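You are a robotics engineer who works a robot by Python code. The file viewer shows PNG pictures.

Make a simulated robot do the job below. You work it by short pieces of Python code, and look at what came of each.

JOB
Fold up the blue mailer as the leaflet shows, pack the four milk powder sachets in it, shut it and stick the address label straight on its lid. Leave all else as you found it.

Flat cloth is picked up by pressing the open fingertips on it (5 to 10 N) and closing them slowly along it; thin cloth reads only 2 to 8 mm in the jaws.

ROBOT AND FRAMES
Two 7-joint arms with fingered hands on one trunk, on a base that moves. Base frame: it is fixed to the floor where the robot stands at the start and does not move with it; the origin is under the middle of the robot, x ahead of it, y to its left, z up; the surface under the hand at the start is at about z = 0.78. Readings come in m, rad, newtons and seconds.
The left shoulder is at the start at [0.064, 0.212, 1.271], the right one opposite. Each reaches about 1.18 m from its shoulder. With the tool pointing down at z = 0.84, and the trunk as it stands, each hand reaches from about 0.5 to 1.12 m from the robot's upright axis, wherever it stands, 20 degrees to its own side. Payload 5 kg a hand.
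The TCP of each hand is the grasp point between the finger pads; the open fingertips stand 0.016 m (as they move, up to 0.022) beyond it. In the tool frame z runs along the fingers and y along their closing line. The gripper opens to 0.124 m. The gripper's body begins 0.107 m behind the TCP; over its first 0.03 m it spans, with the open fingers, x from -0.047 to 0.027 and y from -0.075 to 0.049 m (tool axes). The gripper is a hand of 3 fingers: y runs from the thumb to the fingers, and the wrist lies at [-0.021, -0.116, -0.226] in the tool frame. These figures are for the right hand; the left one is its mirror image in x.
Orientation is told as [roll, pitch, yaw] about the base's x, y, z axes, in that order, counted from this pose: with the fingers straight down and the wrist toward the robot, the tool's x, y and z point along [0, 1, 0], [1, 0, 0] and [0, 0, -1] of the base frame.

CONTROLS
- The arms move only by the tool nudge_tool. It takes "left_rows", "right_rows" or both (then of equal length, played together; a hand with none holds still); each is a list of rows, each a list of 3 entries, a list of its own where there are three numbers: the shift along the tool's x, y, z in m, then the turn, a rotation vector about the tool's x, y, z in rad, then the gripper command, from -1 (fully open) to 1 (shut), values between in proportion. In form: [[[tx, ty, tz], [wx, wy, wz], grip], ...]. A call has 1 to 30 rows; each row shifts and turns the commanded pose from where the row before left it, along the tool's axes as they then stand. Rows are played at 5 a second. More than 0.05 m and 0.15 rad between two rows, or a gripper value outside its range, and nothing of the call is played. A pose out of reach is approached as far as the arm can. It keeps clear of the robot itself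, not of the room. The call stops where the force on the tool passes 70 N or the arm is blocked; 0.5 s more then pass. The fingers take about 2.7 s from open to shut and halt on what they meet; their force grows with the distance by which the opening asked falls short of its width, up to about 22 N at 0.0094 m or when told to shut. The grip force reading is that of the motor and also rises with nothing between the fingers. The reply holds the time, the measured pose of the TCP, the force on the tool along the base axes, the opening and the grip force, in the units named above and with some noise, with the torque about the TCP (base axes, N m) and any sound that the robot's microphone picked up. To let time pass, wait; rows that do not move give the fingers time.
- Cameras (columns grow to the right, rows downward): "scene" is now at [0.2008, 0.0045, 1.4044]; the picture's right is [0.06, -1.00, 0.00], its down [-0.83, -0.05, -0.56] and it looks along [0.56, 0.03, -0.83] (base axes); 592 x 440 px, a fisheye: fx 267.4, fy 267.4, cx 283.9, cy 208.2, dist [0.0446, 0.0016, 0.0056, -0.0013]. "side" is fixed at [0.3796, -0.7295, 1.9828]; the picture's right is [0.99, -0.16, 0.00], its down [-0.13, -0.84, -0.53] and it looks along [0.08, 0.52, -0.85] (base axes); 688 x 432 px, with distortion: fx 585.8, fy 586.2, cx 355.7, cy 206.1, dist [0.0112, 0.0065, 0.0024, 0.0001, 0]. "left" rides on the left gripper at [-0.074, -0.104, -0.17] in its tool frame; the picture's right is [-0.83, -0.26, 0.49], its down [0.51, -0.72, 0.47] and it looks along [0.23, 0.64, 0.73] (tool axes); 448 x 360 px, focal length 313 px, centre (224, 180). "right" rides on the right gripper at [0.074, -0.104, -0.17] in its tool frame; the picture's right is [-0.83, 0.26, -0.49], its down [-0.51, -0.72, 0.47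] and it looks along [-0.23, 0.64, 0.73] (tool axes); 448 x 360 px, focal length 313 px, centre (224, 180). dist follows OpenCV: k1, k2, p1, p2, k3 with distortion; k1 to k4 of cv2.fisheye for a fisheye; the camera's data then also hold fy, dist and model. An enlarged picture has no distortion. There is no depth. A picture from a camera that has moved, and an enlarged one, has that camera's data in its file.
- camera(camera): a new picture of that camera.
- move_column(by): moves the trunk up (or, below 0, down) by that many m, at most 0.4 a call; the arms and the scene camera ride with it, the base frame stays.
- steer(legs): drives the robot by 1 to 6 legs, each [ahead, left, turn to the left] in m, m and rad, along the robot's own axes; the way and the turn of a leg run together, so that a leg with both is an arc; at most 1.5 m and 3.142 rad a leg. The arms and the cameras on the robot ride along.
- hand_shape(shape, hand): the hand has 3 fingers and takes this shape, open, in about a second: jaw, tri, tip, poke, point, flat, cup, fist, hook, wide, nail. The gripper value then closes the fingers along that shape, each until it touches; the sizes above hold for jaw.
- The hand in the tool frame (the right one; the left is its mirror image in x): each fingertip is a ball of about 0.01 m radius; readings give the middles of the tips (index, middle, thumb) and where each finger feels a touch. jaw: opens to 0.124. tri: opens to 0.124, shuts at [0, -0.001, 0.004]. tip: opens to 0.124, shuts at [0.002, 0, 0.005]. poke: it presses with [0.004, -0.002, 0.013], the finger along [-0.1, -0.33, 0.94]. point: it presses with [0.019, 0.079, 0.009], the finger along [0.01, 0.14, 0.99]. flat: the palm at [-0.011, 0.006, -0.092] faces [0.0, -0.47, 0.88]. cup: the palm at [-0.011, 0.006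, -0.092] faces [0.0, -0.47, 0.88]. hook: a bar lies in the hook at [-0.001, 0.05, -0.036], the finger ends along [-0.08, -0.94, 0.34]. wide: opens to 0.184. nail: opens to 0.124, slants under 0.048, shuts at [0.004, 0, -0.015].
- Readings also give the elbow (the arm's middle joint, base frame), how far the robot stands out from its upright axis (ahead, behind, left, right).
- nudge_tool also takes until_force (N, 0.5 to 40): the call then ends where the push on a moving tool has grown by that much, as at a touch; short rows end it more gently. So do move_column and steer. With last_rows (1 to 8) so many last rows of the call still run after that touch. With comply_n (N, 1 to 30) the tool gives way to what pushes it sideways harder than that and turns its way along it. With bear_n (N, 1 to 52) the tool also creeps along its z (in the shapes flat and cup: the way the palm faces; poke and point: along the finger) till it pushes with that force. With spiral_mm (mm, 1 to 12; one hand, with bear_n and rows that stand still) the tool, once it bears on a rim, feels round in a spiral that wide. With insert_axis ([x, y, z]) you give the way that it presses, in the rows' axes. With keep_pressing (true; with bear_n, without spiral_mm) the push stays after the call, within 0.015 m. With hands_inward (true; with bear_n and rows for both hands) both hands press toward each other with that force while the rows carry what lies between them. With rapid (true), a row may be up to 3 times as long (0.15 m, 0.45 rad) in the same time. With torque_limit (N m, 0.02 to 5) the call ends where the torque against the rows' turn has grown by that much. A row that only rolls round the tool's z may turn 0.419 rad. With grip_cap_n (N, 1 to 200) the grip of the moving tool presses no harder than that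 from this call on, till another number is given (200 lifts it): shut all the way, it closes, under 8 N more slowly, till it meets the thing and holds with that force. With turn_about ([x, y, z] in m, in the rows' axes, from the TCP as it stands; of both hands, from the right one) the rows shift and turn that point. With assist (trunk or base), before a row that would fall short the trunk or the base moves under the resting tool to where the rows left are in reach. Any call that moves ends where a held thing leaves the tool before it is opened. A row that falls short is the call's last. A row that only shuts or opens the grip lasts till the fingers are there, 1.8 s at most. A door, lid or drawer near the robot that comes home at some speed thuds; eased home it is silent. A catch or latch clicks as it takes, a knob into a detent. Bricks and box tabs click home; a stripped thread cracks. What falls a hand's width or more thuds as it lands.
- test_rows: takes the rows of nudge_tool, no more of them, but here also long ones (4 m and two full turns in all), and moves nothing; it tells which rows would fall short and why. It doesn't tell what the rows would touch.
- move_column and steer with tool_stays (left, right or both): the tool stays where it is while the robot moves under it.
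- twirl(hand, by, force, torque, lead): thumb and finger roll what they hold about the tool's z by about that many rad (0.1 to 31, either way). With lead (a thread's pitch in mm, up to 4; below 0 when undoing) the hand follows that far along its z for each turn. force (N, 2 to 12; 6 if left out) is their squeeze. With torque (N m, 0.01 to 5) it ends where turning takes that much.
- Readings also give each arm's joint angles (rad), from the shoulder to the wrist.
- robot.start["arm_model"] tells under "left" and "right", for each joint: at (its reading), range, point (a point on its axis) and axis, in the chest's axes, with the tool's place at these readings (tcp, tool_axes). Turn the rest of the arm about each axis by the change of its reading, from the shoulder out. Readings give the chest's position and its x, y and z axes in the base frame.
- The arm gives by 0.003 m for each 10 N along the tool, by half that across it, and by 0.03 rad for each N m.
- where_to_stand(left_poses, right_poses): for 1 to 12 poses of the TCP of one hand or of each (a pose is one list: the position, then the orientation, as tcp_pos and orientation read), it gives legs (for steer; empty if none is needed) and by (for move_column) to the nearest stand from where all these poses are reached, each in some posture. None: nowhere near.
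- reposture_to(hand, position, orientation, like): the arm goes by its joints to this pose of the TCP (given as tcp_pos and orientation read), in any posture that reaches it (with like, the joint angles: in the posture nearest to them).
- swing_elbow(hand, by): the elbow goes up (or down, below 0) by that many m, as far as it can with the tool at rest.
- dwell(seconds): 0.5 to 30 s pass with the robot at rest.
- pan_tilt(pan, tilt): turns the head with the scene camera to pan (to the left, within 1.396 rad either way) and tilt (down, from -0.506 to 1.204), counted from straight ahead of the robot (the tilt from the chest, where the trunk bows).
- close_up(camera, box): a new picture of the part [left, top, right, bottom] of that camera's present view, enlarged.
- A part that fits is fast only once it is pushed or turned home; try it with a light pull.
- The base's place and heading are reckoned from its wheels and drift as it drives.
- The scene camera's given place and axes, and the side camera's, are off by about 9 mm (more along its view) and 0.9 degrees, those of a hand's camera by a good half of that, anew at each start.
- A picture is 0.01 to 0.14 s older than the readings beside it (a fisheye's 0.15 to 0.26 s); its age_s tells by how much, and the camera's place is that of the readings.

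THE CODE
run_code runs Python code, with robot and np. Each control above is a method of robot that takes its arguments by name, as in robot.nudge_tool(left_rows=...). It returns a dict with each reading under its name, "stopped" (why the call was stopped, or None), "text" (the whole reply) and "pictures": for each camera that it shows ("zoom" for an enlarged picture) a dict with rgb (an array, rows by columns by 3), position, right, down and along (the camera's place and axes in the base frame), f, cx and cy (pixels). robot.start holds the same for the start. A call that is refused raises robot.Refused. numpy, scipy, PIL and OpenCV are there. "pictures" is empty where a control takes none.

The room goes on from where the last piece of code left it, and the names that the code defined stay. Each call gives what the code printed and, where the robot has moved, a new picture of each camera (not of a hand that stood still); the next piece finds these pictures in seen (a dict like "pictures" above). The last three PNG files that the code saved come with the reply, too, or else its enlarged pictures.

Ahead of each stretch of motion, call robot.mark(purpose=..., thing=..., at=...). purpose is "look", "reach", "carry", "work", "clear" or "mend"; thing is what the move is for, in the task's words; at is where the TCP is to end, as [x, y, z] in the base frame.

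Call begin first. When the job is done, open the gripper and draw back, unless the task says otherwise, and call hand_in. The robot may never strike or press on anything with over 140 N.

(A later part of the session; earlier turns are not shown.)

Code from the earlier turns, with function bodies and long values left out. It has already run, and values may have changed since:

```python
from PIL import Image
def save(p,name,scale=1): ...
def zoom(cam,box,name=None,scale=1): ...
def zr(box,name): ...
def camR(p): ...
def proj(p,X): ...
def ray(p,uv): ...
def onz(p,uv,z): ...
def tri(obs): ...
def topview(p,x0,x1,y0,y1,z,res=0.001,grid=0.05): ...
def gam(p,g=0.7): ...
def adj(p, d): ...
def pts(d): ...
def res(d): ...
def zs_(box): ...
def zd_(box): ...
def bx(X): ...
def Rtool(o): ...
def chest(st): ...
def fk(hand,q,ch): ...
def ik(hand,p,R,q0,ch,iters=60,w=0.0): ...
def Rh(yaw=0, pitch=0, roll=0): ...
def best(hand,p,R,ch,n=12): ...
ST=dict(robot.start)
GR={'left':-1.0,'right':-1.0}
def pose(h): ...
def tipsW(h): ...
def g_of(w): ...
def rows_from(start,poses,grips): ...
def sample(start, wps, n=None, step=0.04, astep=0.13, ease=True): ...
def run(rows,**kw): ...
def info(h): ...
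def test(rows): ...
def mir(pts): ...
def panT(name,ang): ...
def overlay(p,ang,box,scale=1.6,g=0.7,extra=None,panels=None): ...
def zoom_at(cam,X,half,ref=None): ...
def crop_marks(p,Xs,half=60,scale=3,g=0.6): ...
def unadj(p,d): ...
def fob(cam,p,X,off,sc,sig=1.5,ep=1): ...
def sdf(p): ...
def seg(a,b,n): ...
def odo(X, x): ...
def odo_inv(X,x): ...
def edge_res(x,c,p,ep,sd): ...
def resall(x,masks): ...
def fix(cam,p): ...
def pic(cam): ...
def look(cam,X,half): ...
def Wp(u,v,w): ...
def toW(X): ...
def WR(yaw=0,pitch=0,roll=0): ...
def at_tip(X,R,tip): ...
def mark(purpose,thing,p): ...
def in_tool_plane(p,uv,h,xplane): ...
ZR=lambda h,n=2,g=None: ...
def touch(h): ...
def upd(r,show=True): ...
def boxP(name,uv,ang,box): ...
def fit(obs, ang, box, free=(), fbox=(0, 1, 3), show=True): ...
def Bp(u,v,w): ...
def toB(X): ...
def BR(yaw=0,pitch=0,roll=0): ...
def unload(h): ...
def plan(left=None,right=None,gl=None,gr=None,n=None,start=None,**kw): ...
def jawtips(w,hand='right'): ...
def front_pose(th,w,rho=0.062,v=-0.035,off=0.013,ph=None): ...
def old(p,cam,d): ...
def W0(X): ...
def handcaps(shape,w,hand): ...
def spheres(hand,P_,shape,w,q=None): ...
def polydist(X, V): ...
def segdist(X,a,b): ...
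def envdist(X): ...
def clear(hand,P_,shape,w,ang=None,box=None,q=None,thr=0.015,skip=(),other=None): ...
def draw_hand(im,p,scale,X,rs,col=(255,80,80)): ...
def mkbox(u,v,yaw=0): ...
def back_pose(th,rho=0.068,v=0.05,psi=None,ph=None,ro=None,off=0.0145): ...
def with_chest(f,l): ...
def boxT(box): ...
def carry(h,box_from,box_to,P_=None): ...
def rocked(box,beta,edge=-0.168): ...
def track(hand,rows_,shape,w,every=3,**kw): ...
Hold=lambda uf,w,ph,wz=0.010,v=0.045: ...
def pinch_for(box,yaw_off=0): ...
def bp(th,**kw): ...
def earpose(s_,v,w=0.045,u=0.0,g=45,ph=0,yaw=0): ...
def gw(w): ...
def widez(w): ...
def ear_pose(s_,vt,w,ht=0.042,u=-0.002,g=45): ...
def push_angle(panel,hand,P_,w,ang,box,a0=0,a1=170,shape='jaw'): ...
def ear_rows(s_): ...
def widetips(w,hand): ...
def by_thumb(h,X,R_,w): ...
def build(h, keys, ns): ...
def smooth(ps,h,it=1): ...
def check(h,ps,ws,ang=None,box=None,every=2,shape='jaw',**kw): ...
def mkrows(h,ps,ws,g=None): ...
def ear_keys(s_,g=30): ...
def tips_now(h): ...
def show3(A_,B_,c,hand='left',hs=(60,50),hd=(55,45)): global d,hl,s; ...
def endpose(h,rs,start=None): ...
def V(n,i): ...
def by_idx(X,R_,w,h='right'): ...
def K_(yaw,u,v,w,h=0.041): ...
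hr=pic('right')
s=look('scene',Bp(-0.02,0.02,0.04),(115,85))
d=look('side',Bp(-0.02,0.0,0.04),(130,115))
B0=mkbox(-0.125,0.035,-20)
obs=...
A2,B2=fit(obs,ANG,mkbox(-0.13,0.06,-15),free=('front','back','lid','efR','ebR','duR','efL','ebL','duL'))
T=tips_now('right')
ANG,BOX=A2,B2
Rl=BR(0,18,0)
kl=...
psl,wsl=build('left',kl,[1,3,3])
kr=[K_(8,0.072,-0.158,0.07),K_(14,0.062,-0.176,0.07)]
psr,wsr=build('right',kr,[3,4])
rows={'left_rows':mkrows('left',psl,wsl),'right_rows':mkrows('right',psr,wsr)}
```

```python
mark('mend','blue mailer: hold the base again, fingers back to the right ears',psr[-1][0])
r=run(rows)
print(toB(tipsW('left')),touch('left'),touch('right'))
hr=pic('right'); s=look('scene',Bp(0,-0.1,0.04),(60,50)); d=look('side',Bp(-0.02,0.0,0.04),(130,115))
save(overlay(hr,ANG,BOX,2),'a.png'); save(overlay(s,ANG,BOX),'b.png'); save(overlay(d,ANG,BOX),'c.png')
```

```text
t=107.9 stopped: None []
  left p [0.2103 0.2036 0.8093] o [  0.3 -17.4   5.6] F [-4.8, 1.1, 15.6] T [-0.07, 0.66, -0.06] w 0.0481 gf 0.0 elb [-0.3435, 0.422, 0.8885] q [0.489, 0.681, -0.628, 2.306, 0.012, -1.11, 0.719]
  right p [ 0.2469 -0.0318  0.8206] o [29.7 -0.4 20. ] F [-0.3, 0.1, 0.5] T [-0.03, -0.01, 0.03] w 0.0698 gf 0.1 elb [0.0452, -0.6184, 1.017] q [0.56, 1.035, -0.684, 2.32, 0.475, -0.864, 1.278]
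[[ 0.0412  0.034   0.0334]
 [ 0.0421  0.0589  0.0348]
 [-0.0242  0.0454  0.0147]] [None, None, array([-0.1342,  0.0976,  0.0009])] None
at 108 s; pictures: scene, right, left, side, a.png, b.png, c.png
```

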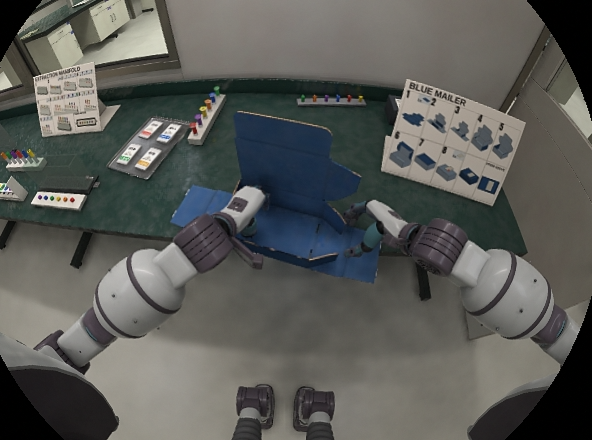

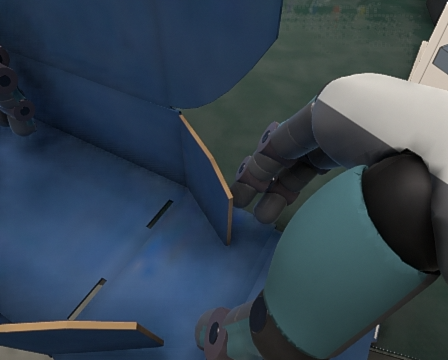

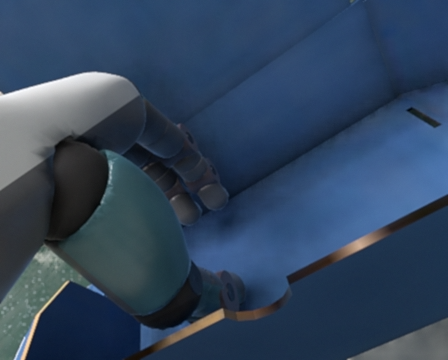

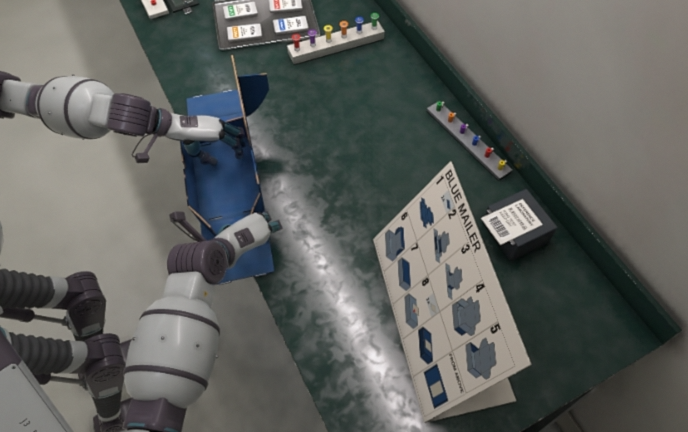

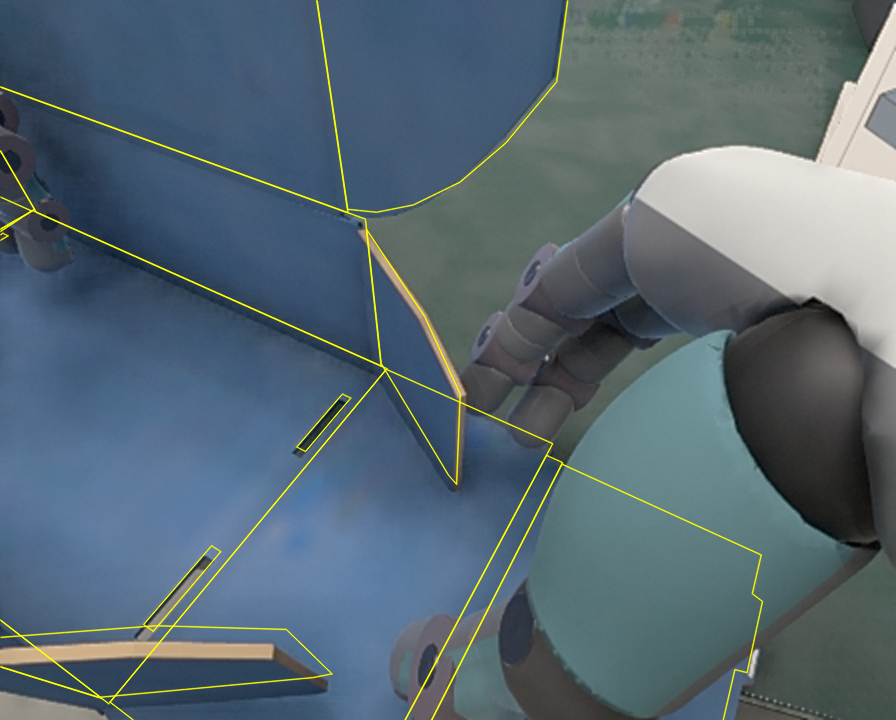

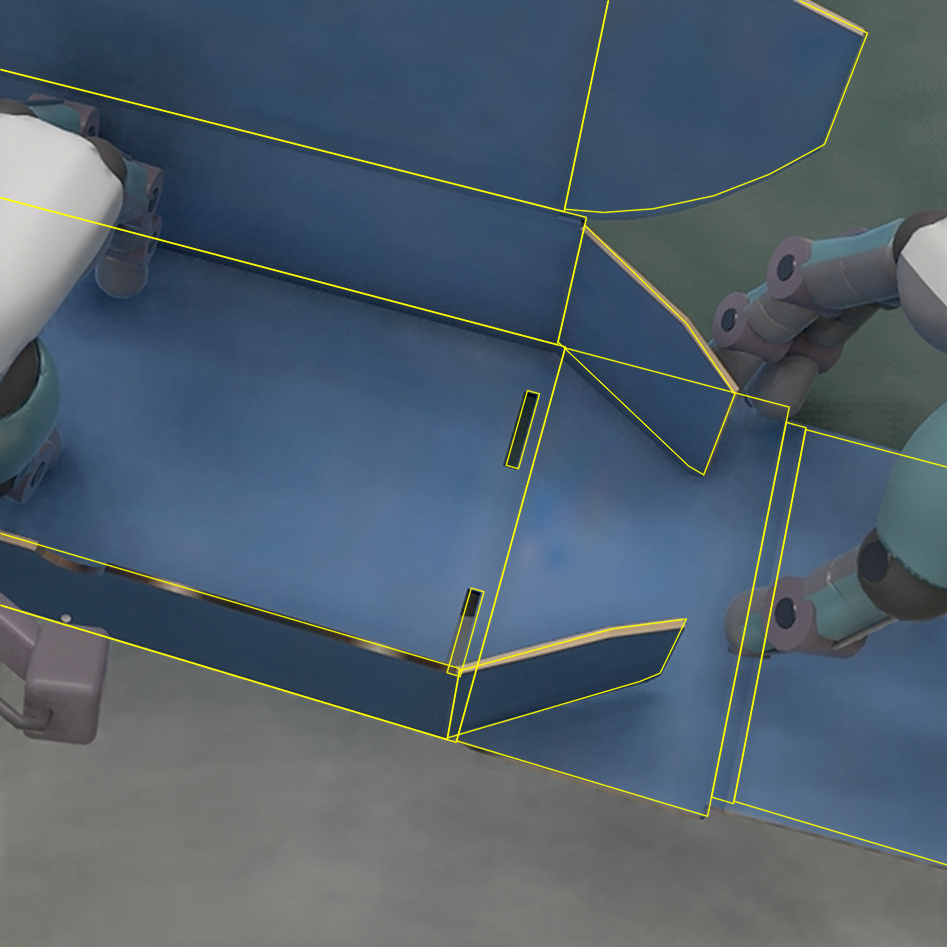

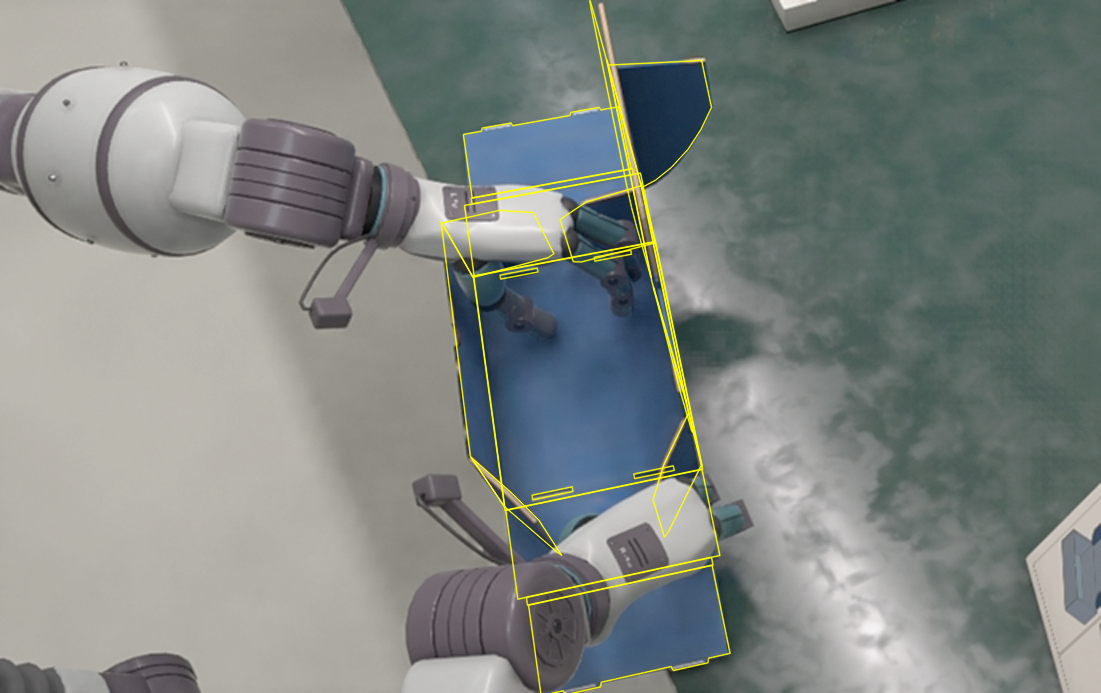

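```python
keys=[K_(19,0.047,-0.166,0.07),K_(23,0.031,-0.157,0.07),K_(19,0.024,-0.150,0.07),K_(8,0.030,-0.146,0.07),K_(0,0.039,-0.135,0.07),K_(-4,0.041,-0.101,0.07)]
ps,ws=build('right',keys,[2,2,1,2,2,5])
oth=spheres('left',pose('left'),'jaw',0.05,ST['left_joint angles'])
for P_ in ps:
    w=0.07; print(toB(P_[0]+widetips(w,'right')@P_[1].T)[:,:2].round(3).tolist(),push_angle('efR','right',P_,w,ANG,BOX),push_angle('ebR','right',P_,w,ANG,BOX),clear('right',P_,'jaw',w,ANG,BOX,skip=('efR','ebR'),other=oth))
rows={'right_rows':mkrows('right',ps,ws)}
for r_ in rows['right_rows']: r_[2]=GR['right']
t_=robot.test_rows(**rows)['text']; print(t_[:30])
if t_.startswith('every row'):
    mark('work','blue mailer: fold the right ears in',ps[-1][0])
    r=run(rows)
    print(toB(tipsW('right')),[None if t is None else toB(Wp(*t)).round(3) for t in (touch('right') or [])]); info('left')
```

```text
[[0.054, -0.17], [0.06, -0.19], [-0.03, -0.204]] None (np.float64(38.0), np.str_('idx0')) []
[[0.047, -0.166], [0.054, -0.186], [-0.036, -0.203]] None (np.float64(46.0), np.str_('idx0')) []
[[0.039, -0.161], [0.046, -0.181], [-0.043, -0.202]] None (np.float64(55.0), np.str_('idx0')) []
[[0.031, -0.157], [0.039, -0.176], [-0.049, -0.2]] None (np.float64(63.0), np.str_('idx0')) []
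[[0.024, -0.15], [0.031, -0.17], [-0.059, -0.187]] (np.float64(30.0), np.str_('th0')) (np.float64(71.0), np.str_('idx0')) []
[[0.027, -0.148], [0.032, -0.168], [-0.059, -0.177]] (np.float64(35.0), np.str_('th0')) (np.float64(72.0), np.str_('idx0')) []
[[0.03, -0.146], [0.033, -0.167], [-0.059, -0.167]] (np.float64(42.0), np.str_('th0')) (np.float64(73.0), np.str_('idx0')) []
[[0.035, -0.14], [0.036, -0.161], [-0.055, -0.155]] (np.float64(55.0), np.str_('th0')) (np.float64(78.0), np.str_('idx0')) []
[[0.039, -0.135], [0.039, -0.156], [-0.052, -0.143]] (np.float64(73.0), np.str_('th0')) (np.float64(85.0), np.str_('idx0')) []
[[0.039, -0.128], [0.039, -0.149], [-0.051, -0.135]] (np.float64(86.0), np.str_('th0')) (np.float64(95.0), np.str_('idx0')) []
[[0.04, -0.121], [0.039, -0.142], [-0.051, -0.127]] (np.float64(101.0), np.str_('th0')) (np.float64(105.0), np.str_('idx0')) []
[[0.04, -0.115], [0.039, -0.135], [-0.051, -0.119]] (np.float64(116.0), np.str_('th0')) (np.float64(115.0), np.str_('idx0')) ['front/th1 14']
[[0.041, -0.108], [0.039, -0.128], [-0.05, -0.111]] (np.float64(129.0), np.str_('th0')) (np.float64(125.0), np.str_('idx0')) ['front/th1 12']
[[0.041, -0.101], [0.04, -0.122], [-0.05, -0.103]] (np.float64(141.0), np.str_('th1')) (np.float64(133.0), np.str_('idx0')) ['front/th2 11', 'back/idx2 14', 'duR/idx2 14']
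  max step 0.013 0.096 14
every row is in reach
right fi
t=111.2 stopped: None []
  right p [0.2141 0.0516 0.8219] o [30.1  0.3  1.9] F [0.3, -2.9, 0.4] T [0.02, -0.04, 0.01] w 0.0686 gf 0.1 elb [0.0079, -0.4982, 0.8886] q [0.529, 0.668, -0.737, 2.381, 0.054, -1.312, 1.513]
[[ 0.0413 -0.1021  0.0403]
 [ 0.0381 -0.1228  0.0293]
 [-0.0494 -0.1041  0.0378]] [array([ 0.051, -0.097,  0.042]), None, array([-0.053, -0.092,  0.029])]
  left p [0.2097 0.2053 0.8105] o [  0.5 -17.4   5.3] F [-0.9, 4.4, 17.3] T [0.0, 0.61, -0.16] w 0.049 gf 0.0 elb [-0.3415, 0.4216, 0.8943] q [0.494, 0.684, -0.627, 2.304, 0.017, -1.11, 0.714]
at 111 s; pictures: scene, right, side
```

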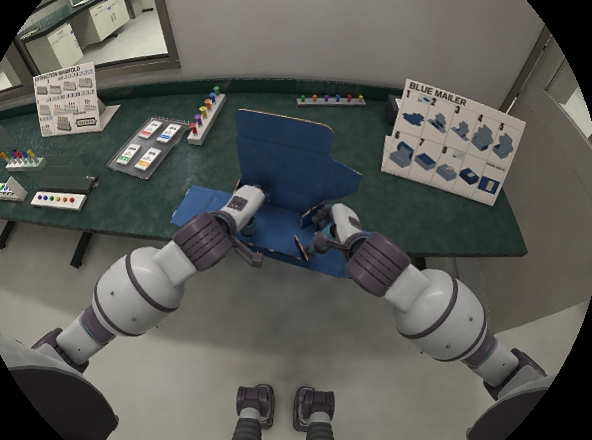

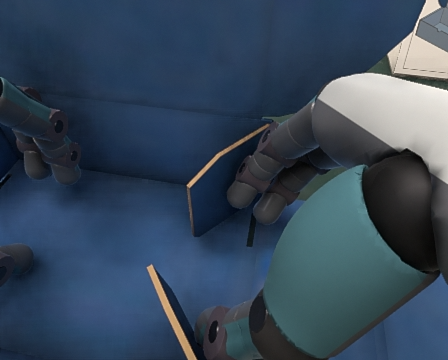

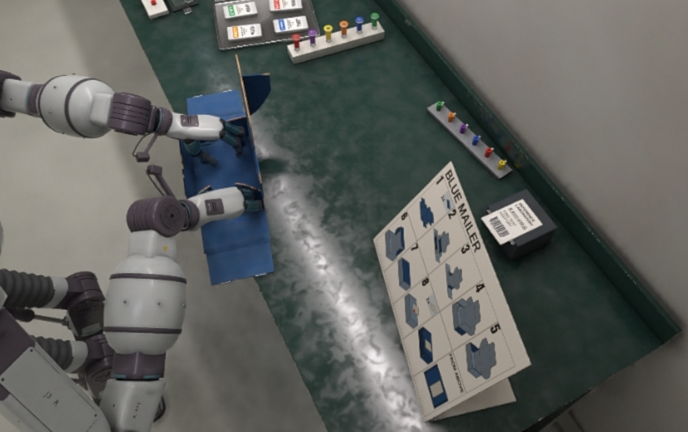

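```python
hr=pic('right'); s=look('scene',Bp(0,-0.07,0.04),(50,45)); d=look('side',Bp(-0.02,0.0,0.04),(130,115))
A_=dict(ANG,efR=133,ebR=130,back=88,front=81)
save(overlay(hr,A_,BOX,2),'a.png'); save(overlay(s,A_,BOX),'b.png'); save(overlay(d,A_,BOX),'c.png')
```

```text
at 111 s; pictures: a.png, b.png, c.png
```

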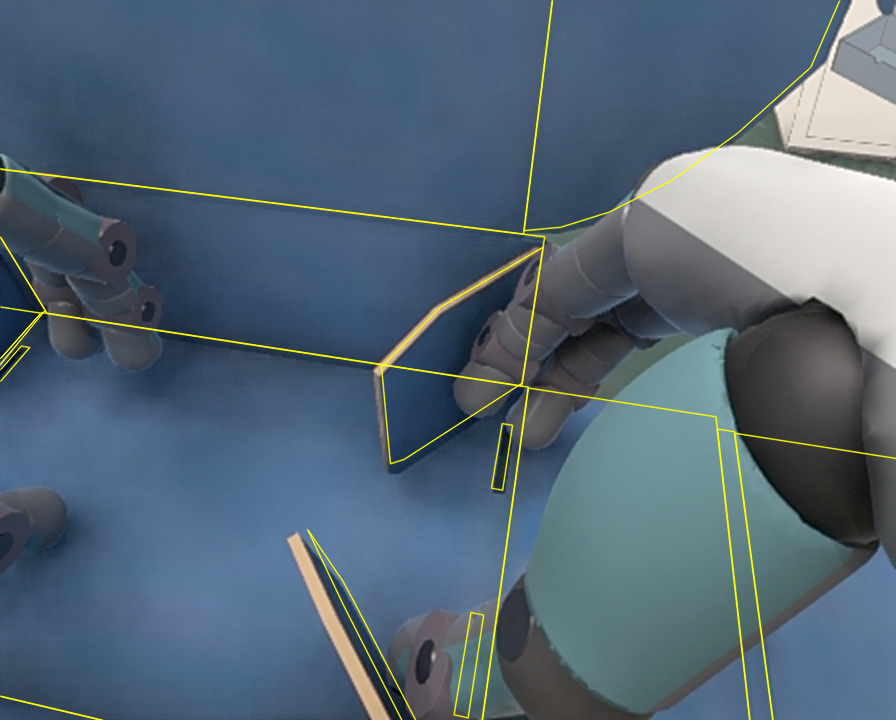

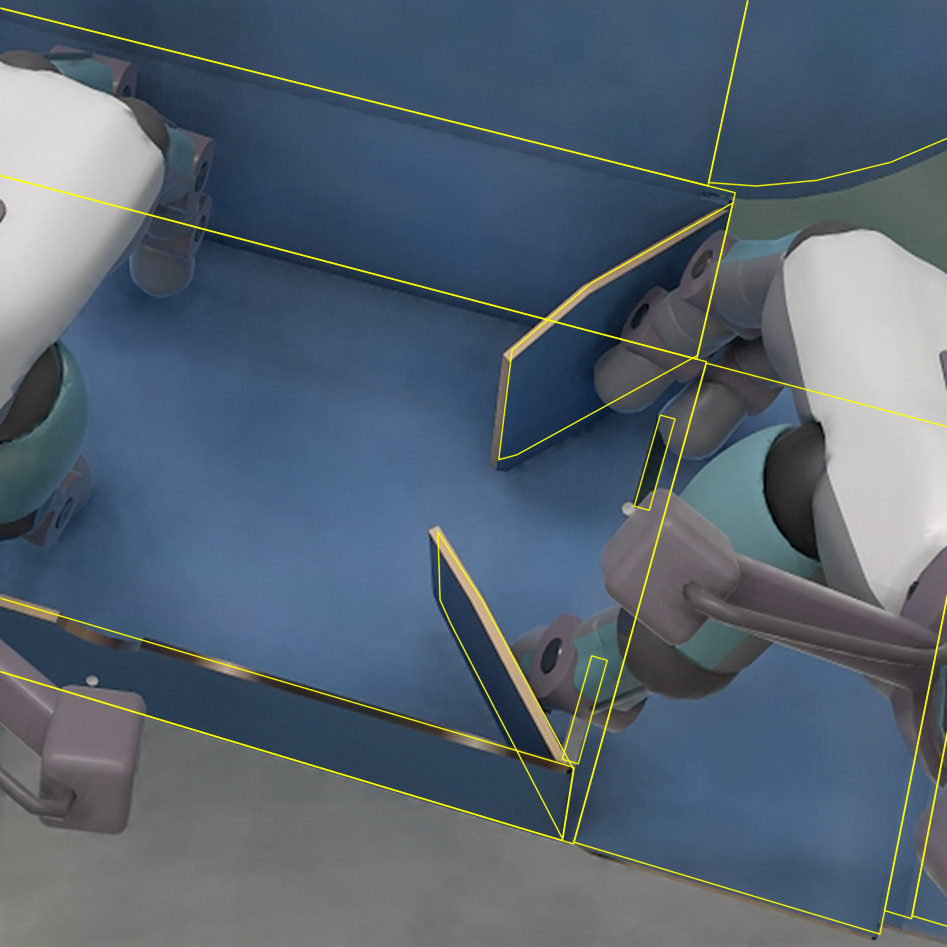

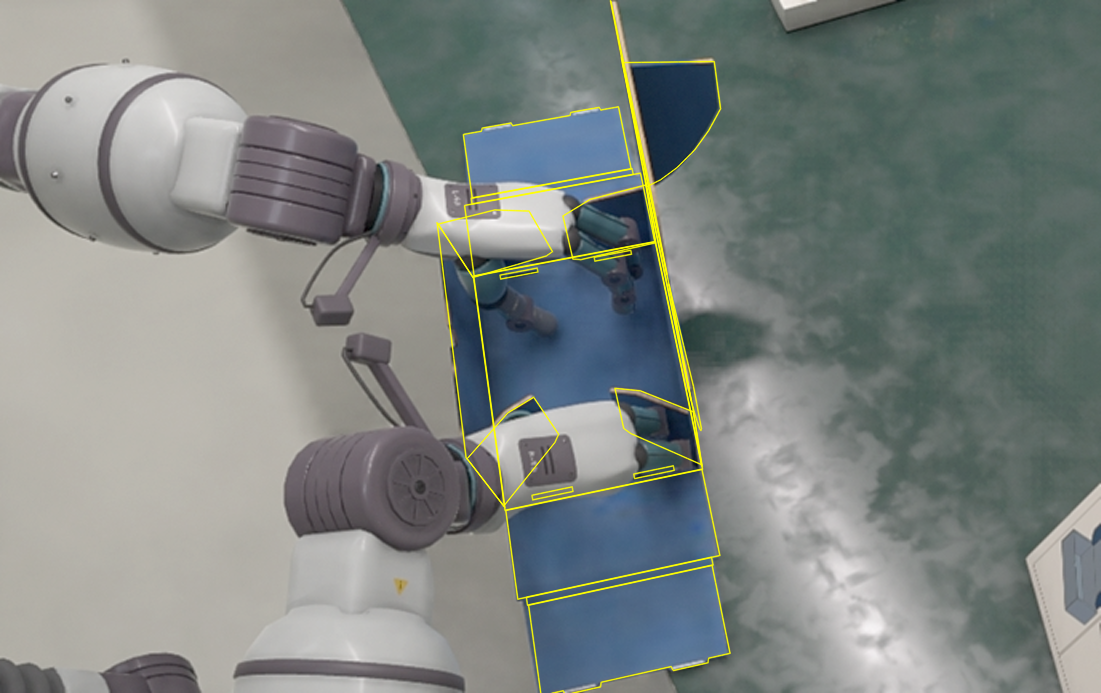

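```python
ANG.update(efR=89,ebR=87,back=89,front=82)
from scipy.optimize import minimize
from PIL import ImageDraw
L1,L2,L3=0.0817,0.0071,0.0781
def chain(th):
    a=np.radians(np.cumsum(th)); P=[np.zeros(2)]
    for L,b in zip((L1,L2,L3),a): P.append(P[-1]+L*np.array([-np.cos(b),np.sin(b)]))
    N=[np.array([-np.sin(b),-np.cos(b)]) for b in a]   # outer-face normals
    return np.array(P),np.array(N)
def hand2d(X,pitch,w,shape='jaw'):
    # X: middle of the index tip (x,h); returns discs
    a=np.radians(pitch); ey=np.array([np.cos(a),np.sin(a)]); ez=np.array([np.sin(a),-np.cos(a)])
    tcp=np.array(X)-ey*(w/2+0.0103)-ez*0.0045; out=[];rs=[];ns=[]
    for n,p_,q_,r_ in handcaps(shape,w,'right'):
        if n.startswith(('cam','wr')): continue
        for t in np.linspace(p_,q_,max(2,int(np.linalg.norm(q_-p_)/0.004))): out.append(tcp+ey*t[1]+ez*t[2]); rs.append(r_); ns.append(n)
    return np.array(out),np.array(rs),np.array(ns),tcp
def seg2(X,a,b):
    t=np.clip((X-a)@(b-a)/((b-a)@(b-a)),0,1); return np.linalg.norm(X-a-t[:,None]*(b-a),axis=1)
KK=np.array([0.0043,0.0039,0.0039])
def sim(path,th=None,tp=None,sub=6,yl=13.5,H=0.351):
    th=np.zeros(3) if th is None else th; tp=np.zeros(3) if tp is None else tp; log=[]
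    for a,b in zip(path[:-1],path[1:]):
        for f in np.linspace(0,1,sub+1)[1:]:
            c=np.array(a)*(1-f)+np.array(b)*f; X,rs,ns,_=hand2d(c[:2],c[2],c[3])
            def plast(t):
                e=t-tp; Y=yl+H*np.abs(tp); dp=np.sign(e)*np.maximum(np.abs(e)-Y,0)/(1+H); return dp,e-dp,Y
            def pen(t):
                P,N=chain(t); return [np.maximum(rs+0.0015-seg2(X,P[i]+0.0015*N[i],P[i+1]+0.0015*N[i]),0) for i in range(3)],P
            def E(t):
                dp,e,Y=plast(t); en=np.sum(KK*(0.5*e**2+Y*np.abs(dp)+0.5*H*dp**2))*np.pi/180
                pp,P=pen(t); en+=sum(0.5*2e4*p_.max()**2 for p_ in pp)
                en+=1e-2*(max(t[0]-91,0)**2+min(t[0],0)**2+max(t[1]-93,0)**2+max(t[2]-93,0)**2)
                en+=0.07*(P[0,1]+P[1,1])/2+0.065*(P[2,1]+P[3,1])/2+0.5*2e4*min(P[3,1]-0.002,0)**2*(P[3,0]>-0.1)
                return en*1e3
            th=minimize(E,th,method='Nelder-Mead',options=dict(initial_simplex=th+np.vstack([np.zeros(3),np.eye(3)*1.5]),xatol=0.05,fatol=1e-4)).x
            tp=tp+plast(th)[0]
        pp,P=pen(th); con=[(('out','sp','in')[i],ns[p_.argmax()],round(2e4*p_.max(),1)) for i,p_ in enumerate(pp) if p_.max()>0]
        log.append((c,th.copy(),con,P[3]))
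    return log
def draw(log,name='a.png',cols=4,S=1100):
    Wd,Hd=int(0.36*S),int(0.34*S); im=Image.new('RGB',(Wd*cols,Hd*((len(log)+cols-1)//cols)),'white'); D=ImageDraw.Draw(im)
    for i,(c,th,con,tip) in enumerate(log):
        o=np.array([(i%cols)*Wd+0.245*S,(i//cols)*Hd+0.22*S]); f=lambda p:tuple(o+np.array([p[0],-p[1]])*S)
        X,rs,ns,_=hand2d(c[:2],c[2],c[3])
        for x_,r_,n in zip(X,rs,ns):
            q=f(x_); D.ellipse([q[0]-r_*S,q[1]-r_*S,q[0]+r_*S,q[1]+r_*S],fill=(150,150,150) if n.startswith('mid') else (190,210,210))
        P,N=chain(th); D.line([f((0.11,0)),f((0,0))]+[f(p) for p in P],fill='blue',width=3); D.line([f((0.0015,0.003)),f((0.0015,0.078))],fill='red',width=2)
        D.text((o[0]-0.24*S,o[1]-0.21*S),'%d %s'%(i,np.round(th)),fill='black')
    im.save(name)
w=0.045
path=[(-0.125,-0.075,65,w),(-0.125,-0.045,65,w),(-0.115,-0.01,63,w),(-0.1,0.025,58,w),(-0.08,0.06,52,w),(-0.055,0.09,45,w),(-0.025,0.11,37,w),(0.005,0.118,28,w),(0.03,0.112,18,w),(0.048,0.095,8,w),(0.05,0.065,0,w),(0.048,0.035,0,w),(0.0185,0.025,0,0.01)]
log=sim(path)
for c,th,con,tip in log: print(c.round(3),th.round(),con,tip.round(3))
draw(log)
```

```text
[-0.125 -0.045 65.     0.045] [5. 3. 3.] [('in', np.str_('mid2'), np.float64(0.2))] [-0.165  0.023]
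[-0.115 -0.01  63.     0.045] [16.  7.  7.] [('in', np.str_('mid2'), np.float64(0.5))] [-0.152  0.065]
[-0.1    0.025 58.     0.045] [31. 11.  9.] [('in', np.str_('mid2'), np.float64(0.6))] [-0.126  0.106]
[-0.08   0.06  52.     0.045] [46. 12. 10.] [('in', np.str_('mid2'), np.float64(0.7))] [-0.089  0.138]
[-0.055  0.09  45.     0.045] [65. 10.  8.] [('in', np.str_('mid1'), np.float64(1.1))] [-0.045  0.158]
[-0.025  0.11  37.     0.045] [79. 12. 10.] [('in', np.str_('mid0'), np.float64(1.2))] [-0.     0.164]
[ 0.005  0.118 28.     0.045] [91. 18. 12.] [('in', np.str_('mid0'), np.float64(1.5))] [0.043 0.156]
[ 0.03   0.112 18.     0.045] [91. 40. 27.] [('in', np.str_('mid0'), np.float64(2.0))] [0.078 0.117]
[0.048 0.095 8.    0.045] [88. 54. 45.] [('out', np.str_('th0'), np.float64(0.8)), ('in', np.str_('mid0'), np.float64(1.9))] [0.08  0.078]
[0.05  0.065 0.    0.045] [89. 69. 62.] [('out', np.str_('th0'), np.float64(2.1)), ('in', np.str_('mid0'), np.float64(2.1))] [0.065 0.034]
[0.048 0.035 0.    0.045] [86. 78. 74.] [('out', np.str_('th0'), np.float64(3.3)), ('in', np.str_('mid0'), np.float64(1.7))] [0.043 0.018]
[0.018 0.025 0.    0.01 ] [92. 92. 91.] [('out', np.str_('th0'), np.float64(41.7)), ('in', np.str_('idx0'), np.float64(2.4))] [0.003 0.003]
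at 111 s; pictures: a.png
```

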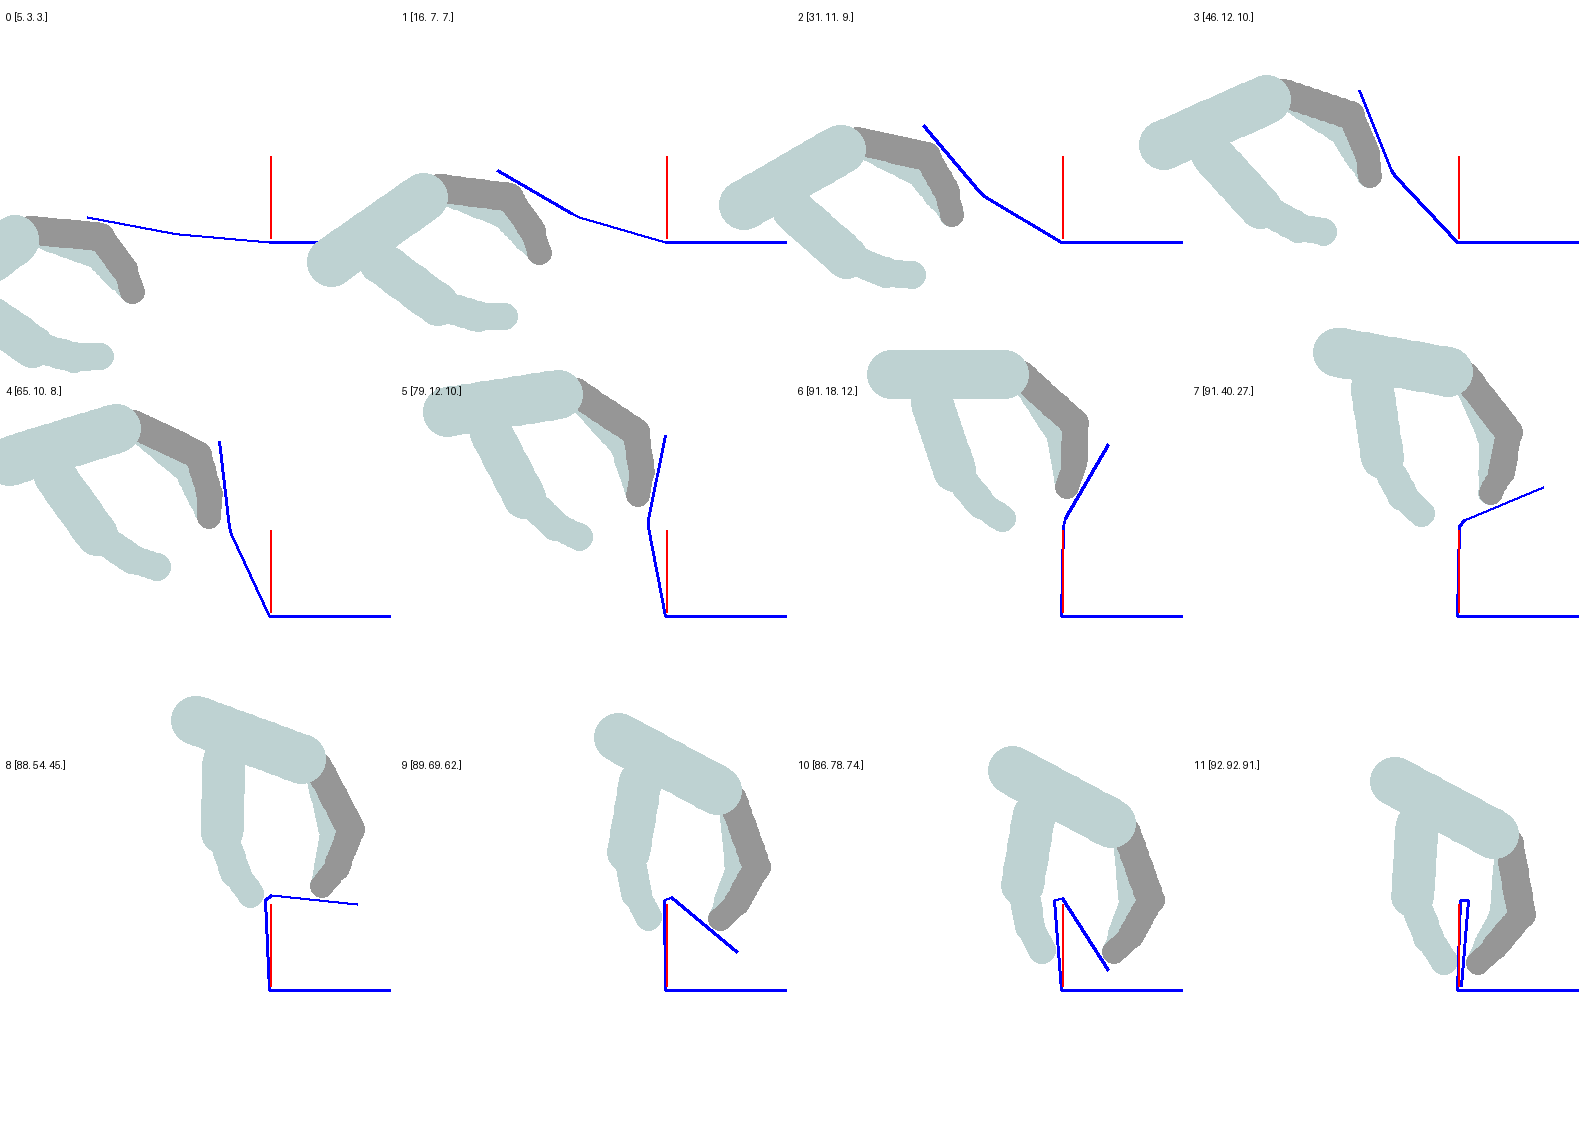

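```python
w=0.05
path=[(-0.128,-0.075,62,w),(-0.125,-0.04,62,w),(-0.113,0.0,62,w),(-0.095,0.04,61,w),(-0.07,0.078,59,w),(-0.04,0.108,56,w),(-0.008,0.124,52,w),(0.02,0.126,46,w),(0.04,0.116,35,w),(0.051,0.096,22,w),(0.054,0.068,10,w),(0.054,0.04,0,w),(0.018,0.027,0,0.011)]
log=sim(path)
for c,th,con,tip in log: print(c.round(3),th.round(),[(a,str(b),float(c_)) for a,b,c_ in con],tip.round(3))
draw(log)
def side_pose(s_,x,h,pitch,w,u,yaw=90):
    R_=BR(-s_*yaw,pitch,0); hand='right' if s_<0 else 'left'
    return at_tip(Bp(u-0.0085,s_*(0.121-x),h+0.002),R_,widetips(w,hand)[0])
US=[-0.04,-0.04,-0.04,-0.036,-0.028,-0.02,-0.015,-0.012,-0.012,-0.012,-0.012,-0.012,-0.012]
q=ST['right_joint angles']
print([ (j['range']) for j in robot.start['arm_model']['right']['joints']] if 'joints' in robot.start['arm_model']['right'] else robot.start['arm_model']['right'].keys())
for c,u in zip(path,US):
    P_=side_pose(-1,*c,u); q,e=ik('right',*P_,q,chest(ST)); print(c,'e%.3f'%e,q.round(2),clear('right',P_,'jaw',c[3],ANG,BOX,q,skip=('outR','spR','inR'),other=oth))
```

```text
[-0.125 -0.04  62.     0.05 ] [7. 4. 4.] [('in', 'mid2', 0.3)] [-0.164  0.029]
[-0.113  0.    62.     0.05 ] [19.  8.  7.] [('in', 'mid2', 0.5)] [-0.148  0.075]
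[-0.095  0.04  61.     0.05 ] [34. 10.  9.] [('in', 'mid2', 0.6)] [-0.119  0.114]
[-0.07   0.078 59.     0.05 ] [55.  9.  8.] [('in', 'mid1', 1.0)] [-0.076  0.147]
[-0.04   0.108 56.     0.05 ] [73.  9.  7.] [('in', 'mid0', 1.2)] [-0.028  0.163]
[-0.008  0.124 52.     0.05 ] [86. 12. 10.] [('in', 'mid0', 1.2)] [0.02  0.163]
[ 0.02   0.126 46.     0.05 ] [91. 25. 16.] [('in', 'mid0', 1.4)] [0.057 0.146]
[ 0.04   0.116 35.     0.05 ] [87. 41. 32.] [('out', 'th0', 0.2), ('in', 'mid0', 1.5)] [0.074 0.113]
[ 0.051  0.096 22.     0.05 ] [90. 52. 43.] [('out', 'th0', 0.9), ('in', 'mid0', 1.8)] [0.083 0.079]
[ 0.054  0.068 10.     0.05 ] [89. 66. 59.] [('out', 'th0', 2.1), ('in', 'mid0', 1.9)] [0.07  0.041]
[0.054 0.04  0.    0.05 ] [88. 75. 70.] [('out', 'th0', 3.0), ('in', 'mid0', 1.7)] [0.051 0.022]
[0.018 0.027 0.    0.011] [91. 92. 92.] [('out', 'th0', 16.0), ('in', 'idx0', 2.5)] [0.003 0.003]
dict_keys(['at', 'range', 'point', 'axis', 'slides', 'tcp', 'tool_axes'])
(-0.128, -0.075, 62, 0.05) e0.000 [ 0.21  0.69 -0.32  1.52 -0.58  1.22  1.02] []
(-0.125, -0.04, 62, 0.05) e0.000 [ 0.18  0.73 -0.29  1.61 -0.56  1.17  1.06] []
(-0.113, 0.0, 62, 0.05) e0.000 [ 0.16  0.76 -0.28  1.72 -0.56  1.1   1.11] []
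(-0.095, 0.04, 61, 0.05) e0.000 [ 0.17  0.8  -0.27  1.83 -0.57  1.    1.18] []
(-0.07, 0.078, 59, 0.05) e0.000 [ 0.21  0.84 -0.3   1.93 -0.6   0.89  1.28] []
(-0.04, 0.108, 56, 0.05) e0.000 [ 0.29  0.88 -0.36  2.01 -0.66  0.77  1.39] []
(-0.008, 0.124, 52, 0.05) e0.000 [ 0.41  0.92 -0.47  2.07 -0.76  0.65  1.53] []
(0.02, 0.126, 46, 0.05) e0.000 [ 0.57  0.98 -0.64  2.11 -0.92  0.53  1.72] []
(0.04, 0.116, 35, 0.05) e0.000 [ 0.89  1.06 -0.97  2.17 -1.27  0.42  2.16] ['efR/th0 7']
(0.051, 0.096, 22, 0.05) e0.000 [ 1.15  1.03 -1.19  2.2  -1.73  0.53  2.69] ['efR/th0 2', 'ebR/th0 12']
(0.054, 0.068, 10, 0.05) e0.000 [ 1.23  0.96 -1.24  2.2  -1.93  0.75  2.92] ['efR/th0 3', 'ebR/th0 10']
(0.054, 0.04, 0, 0.05) e0.000 [ 1.18  0.85 -1.17  2.17 -2.03  1.01  2.98] ['efR/th0 3', 'ebR/th0 11']
(0.018, 0.027, 0, 0.011) e0.000 [ 1.16  0.89 -1.17  2.17 -2.02  0.98  2.95] ['efR/th0 0', 'ebR/mid0 9']
at 111 s; pictures: a.png
```

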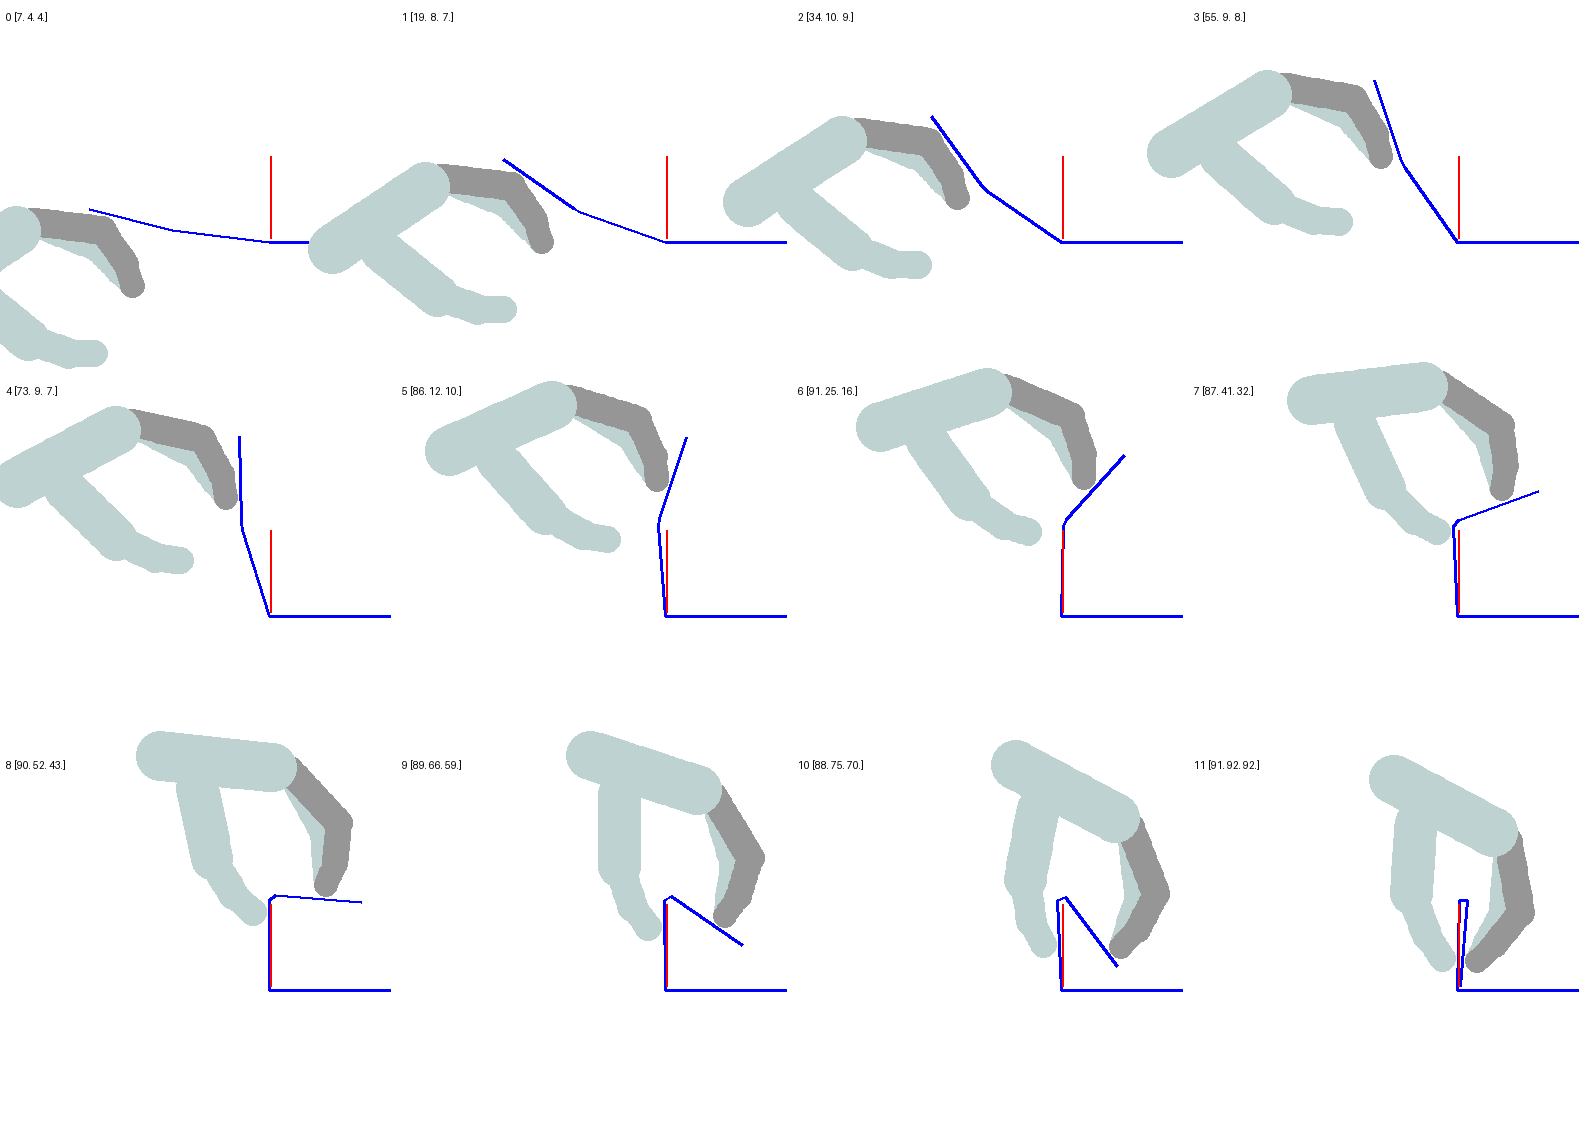

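```python
print(robot.start['arm_model']['right']['range'])
def Bpose(u,v,h,yaw,pitch,roll): return (Bp(u,v,h),BR(yaw,pitch,roll))
p0,R0_=pose('right'); print(toB(p0))
appr=[Bpose(-0.004,-0.165,0.045,0,0,30),Bpose(-0.02,-0.25,0.055,30,18,25),Bpose(-0.04,-0.345,0.03,62,42,12),Bpose(-0.04,-0.345,-0.06,82,58,3),side_pose(-1,-0.17,-0.08,62,w,-0.04)]
allp=appr+[side_pose(-1,*c,u) for c,u in zip(path,US)]
ps=sample(pose('right'),allp,step=0.04,astep=0.13)
q=ST['right_joint angles']
for i,P_ in enumerate(ps):
    q,e=ik('right',*P_,q,chest(ST)); print(i,toB(P_[0]).round(3),'e%.3f'%e,q.round(2),clear('right',P_,'jaw',w,ANG,BOX,q,other=oth) if i<20 else '')
rr=rows_from(pose('right'),ps,[gw(w)]*len(ps))
print(len(rr)); print(robot.test_rows(right_rows=rows_from(pose('right'),allp,[gw(w)]*len(allp)))['text'])
```

```text
[[-1.15192, 2.96706], [-0.40143, 2.56563], [-2.56563, 2.56563], [0.03491, 2.51327], [-2.86234, 2.86234], [-2.00713, 2.00713], [-3.00197, 3.00197]]
[-0.0044 -0.1084  0.0409]
0 [-0.004 -0.128  0.042] e0.000 [ 0.51  0.73 -0.71  2.39  0.09 -1.26  1.51] ['efR/th0 -9', 'ebR/idx0 -10']
1 [-0.004 -0.166  0.045] e0.000 [ 0.47  0.85 -0.66  2.42  0.17 -1.15  1.5 ] []
2 [-0.009 -0.189  0.048] e0.000 [ 0.41  0.96 -0.64  2.43  0.16 -0.99  1.46] []
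3 [-0.013 -0.212  0.05 ] e0.000 [ 0.35  1.07 -0.61  2.43  0.13 -0.82  1.43] []
4 [-0.017 -0.235  0.053] e0.000 [ 0.28  1.18 -0.58  2.42  0.08 -0.64  1.43] []
5 [-0.021 -0.256  0.053] e0.000 [ 0.17  1.26 -0.5   2.4  -0.04 -0.46  1.47] []
6 [-0.025 -0.276  0.048] e0.000 [-0.02  1.27 -0.34  2.36 -0.23 -0.28  1.55] []
7 [-0.03  -0.295  0.043] e0.000 [-0.21  1.21 -0.15  2.3  -0.39 -0.08  1.57] []
8 [-0.034 -0.315  0.038] e0.000 [-0.31  1.12 -0.02  2.24 -0.47  0.13  1.53] []
9 [-0.038 -0.334  0.033] e0.000 [-0.34  1.03  0.07  2.17 -0.51  0.34  1.45] []
10 [-0.04  -0.345  0.018] e0.000 [-0.3   0.95  0.07  2.07 -0.53  0.54  1.37] []
11 [-0.04  -0.345 -0.008] e0.000 [-0.2   0.88  0.01  1.95 -0.53  0.74  1.28] []
12 [-0.04  -0.345 -0.033] e0.000 [-0.1   0.82 -0.04  1.81 -0.53  0.93  1.19] []
13 [-0.04  -0.345 -0.059] e0.000 [-0.    0.77 -0.1   1.67 -0.54  1.11  1.11] []
14 [-0.04  -0.323 -0.091] e0.000 [ 0.12  0.72 -0.2   1.54 -0.57  1.24  1.06] []
15 [-0.04  -0.292 -0.105] e0.000 [ 0.19  0.68 -0.25  1.49 -0.61  1.28  1.04] ['inR/mid2 13']
16 [-0.04  -0.268 -0.086] e0.000 [ 0.18  0.68 -0.26  1.56 -0.62  1.22  1.07] ['inR/mid2 -9']
17 [-0.04  -0.261 -0.047] e0.000 [ 0.16  0.71 -0.24  1.67 -0.61  1.15  1.12] ['inR/idx1 -13']
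18 [-0.038 -0.247 -0.011] e0.000 [ 0.15  0.74 -0.23  1.77 -0.61  1.08  1.18] ['spR/mid0 12', 'inR/mid0 6']
19 [-0.034 -0.23   0.024] e0.000 [ 0.16  0.77 -0.23  1.86 -0.63  1.    1.25] ['inR/th1 -15']
20 [-0.027 -0.209  0.056] e0.000 [ 0.2   0.81 -0.26  1.94 -0.66  0.9   1.34] 
21 [-0.02  -0.183  0.084] e0.000 [ 0.28  0.85 -0.32  2.01 -0.73  0.79  1.45] 
22 [-0.014 -0.149  0.102] e0.000 [ 0.41  0.9  -0.45  2.08 -0.85  0.66  1.61] 
23 [-0.012 -0.125  0.105] e0.000 [ 0.59  0.97 -0.64  2.13 -1.04  0.54  1.84] 
24 [-0.012 -0.114  0.102] e0.000 [ 0.79  1.02 -0.84  2.16 -1.27  0.47  2.13] 
25 [-0.012 -0.109  0.096] e0.000 [ 0.95  1.03 -0.99  2.19 -1.53  0.49  2.44] 
26 [-0.012 -0.104  0.088] e0.000 [ 1.04  1.01 -1.06  2.2  -1.75  0.6   2.68] 
27 [-0.012 -0.103  0.076] e0.000 [ 1.1   0.96 -1.1   2.2  -1.88  0.73  2.82] 
28 [-0.012 -0.102  0.062] e0.000 [ 1.14  0.91 -1.13  2.19 -1.97  0.88  2.92] 
29 [-0.012 -0.103  0.046] e0.000 [ 1.18  0.86 -1.17  2.17 -2.03  1.01  2.98] 
30 [-0.012 -0.119  0.033] e0.000 [ 1.16  0.89 -1.17  2.17 -2.02  0.98  2.95] 
31
every row is in reach
right fingertips at the last pose, as now bent (base frame): [[0.196, 0.085, 0.81], [0.22, 0.086, 0.81], [0.212, -0.005, 0.811]]
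at 111 s; pictures: scene, side
```

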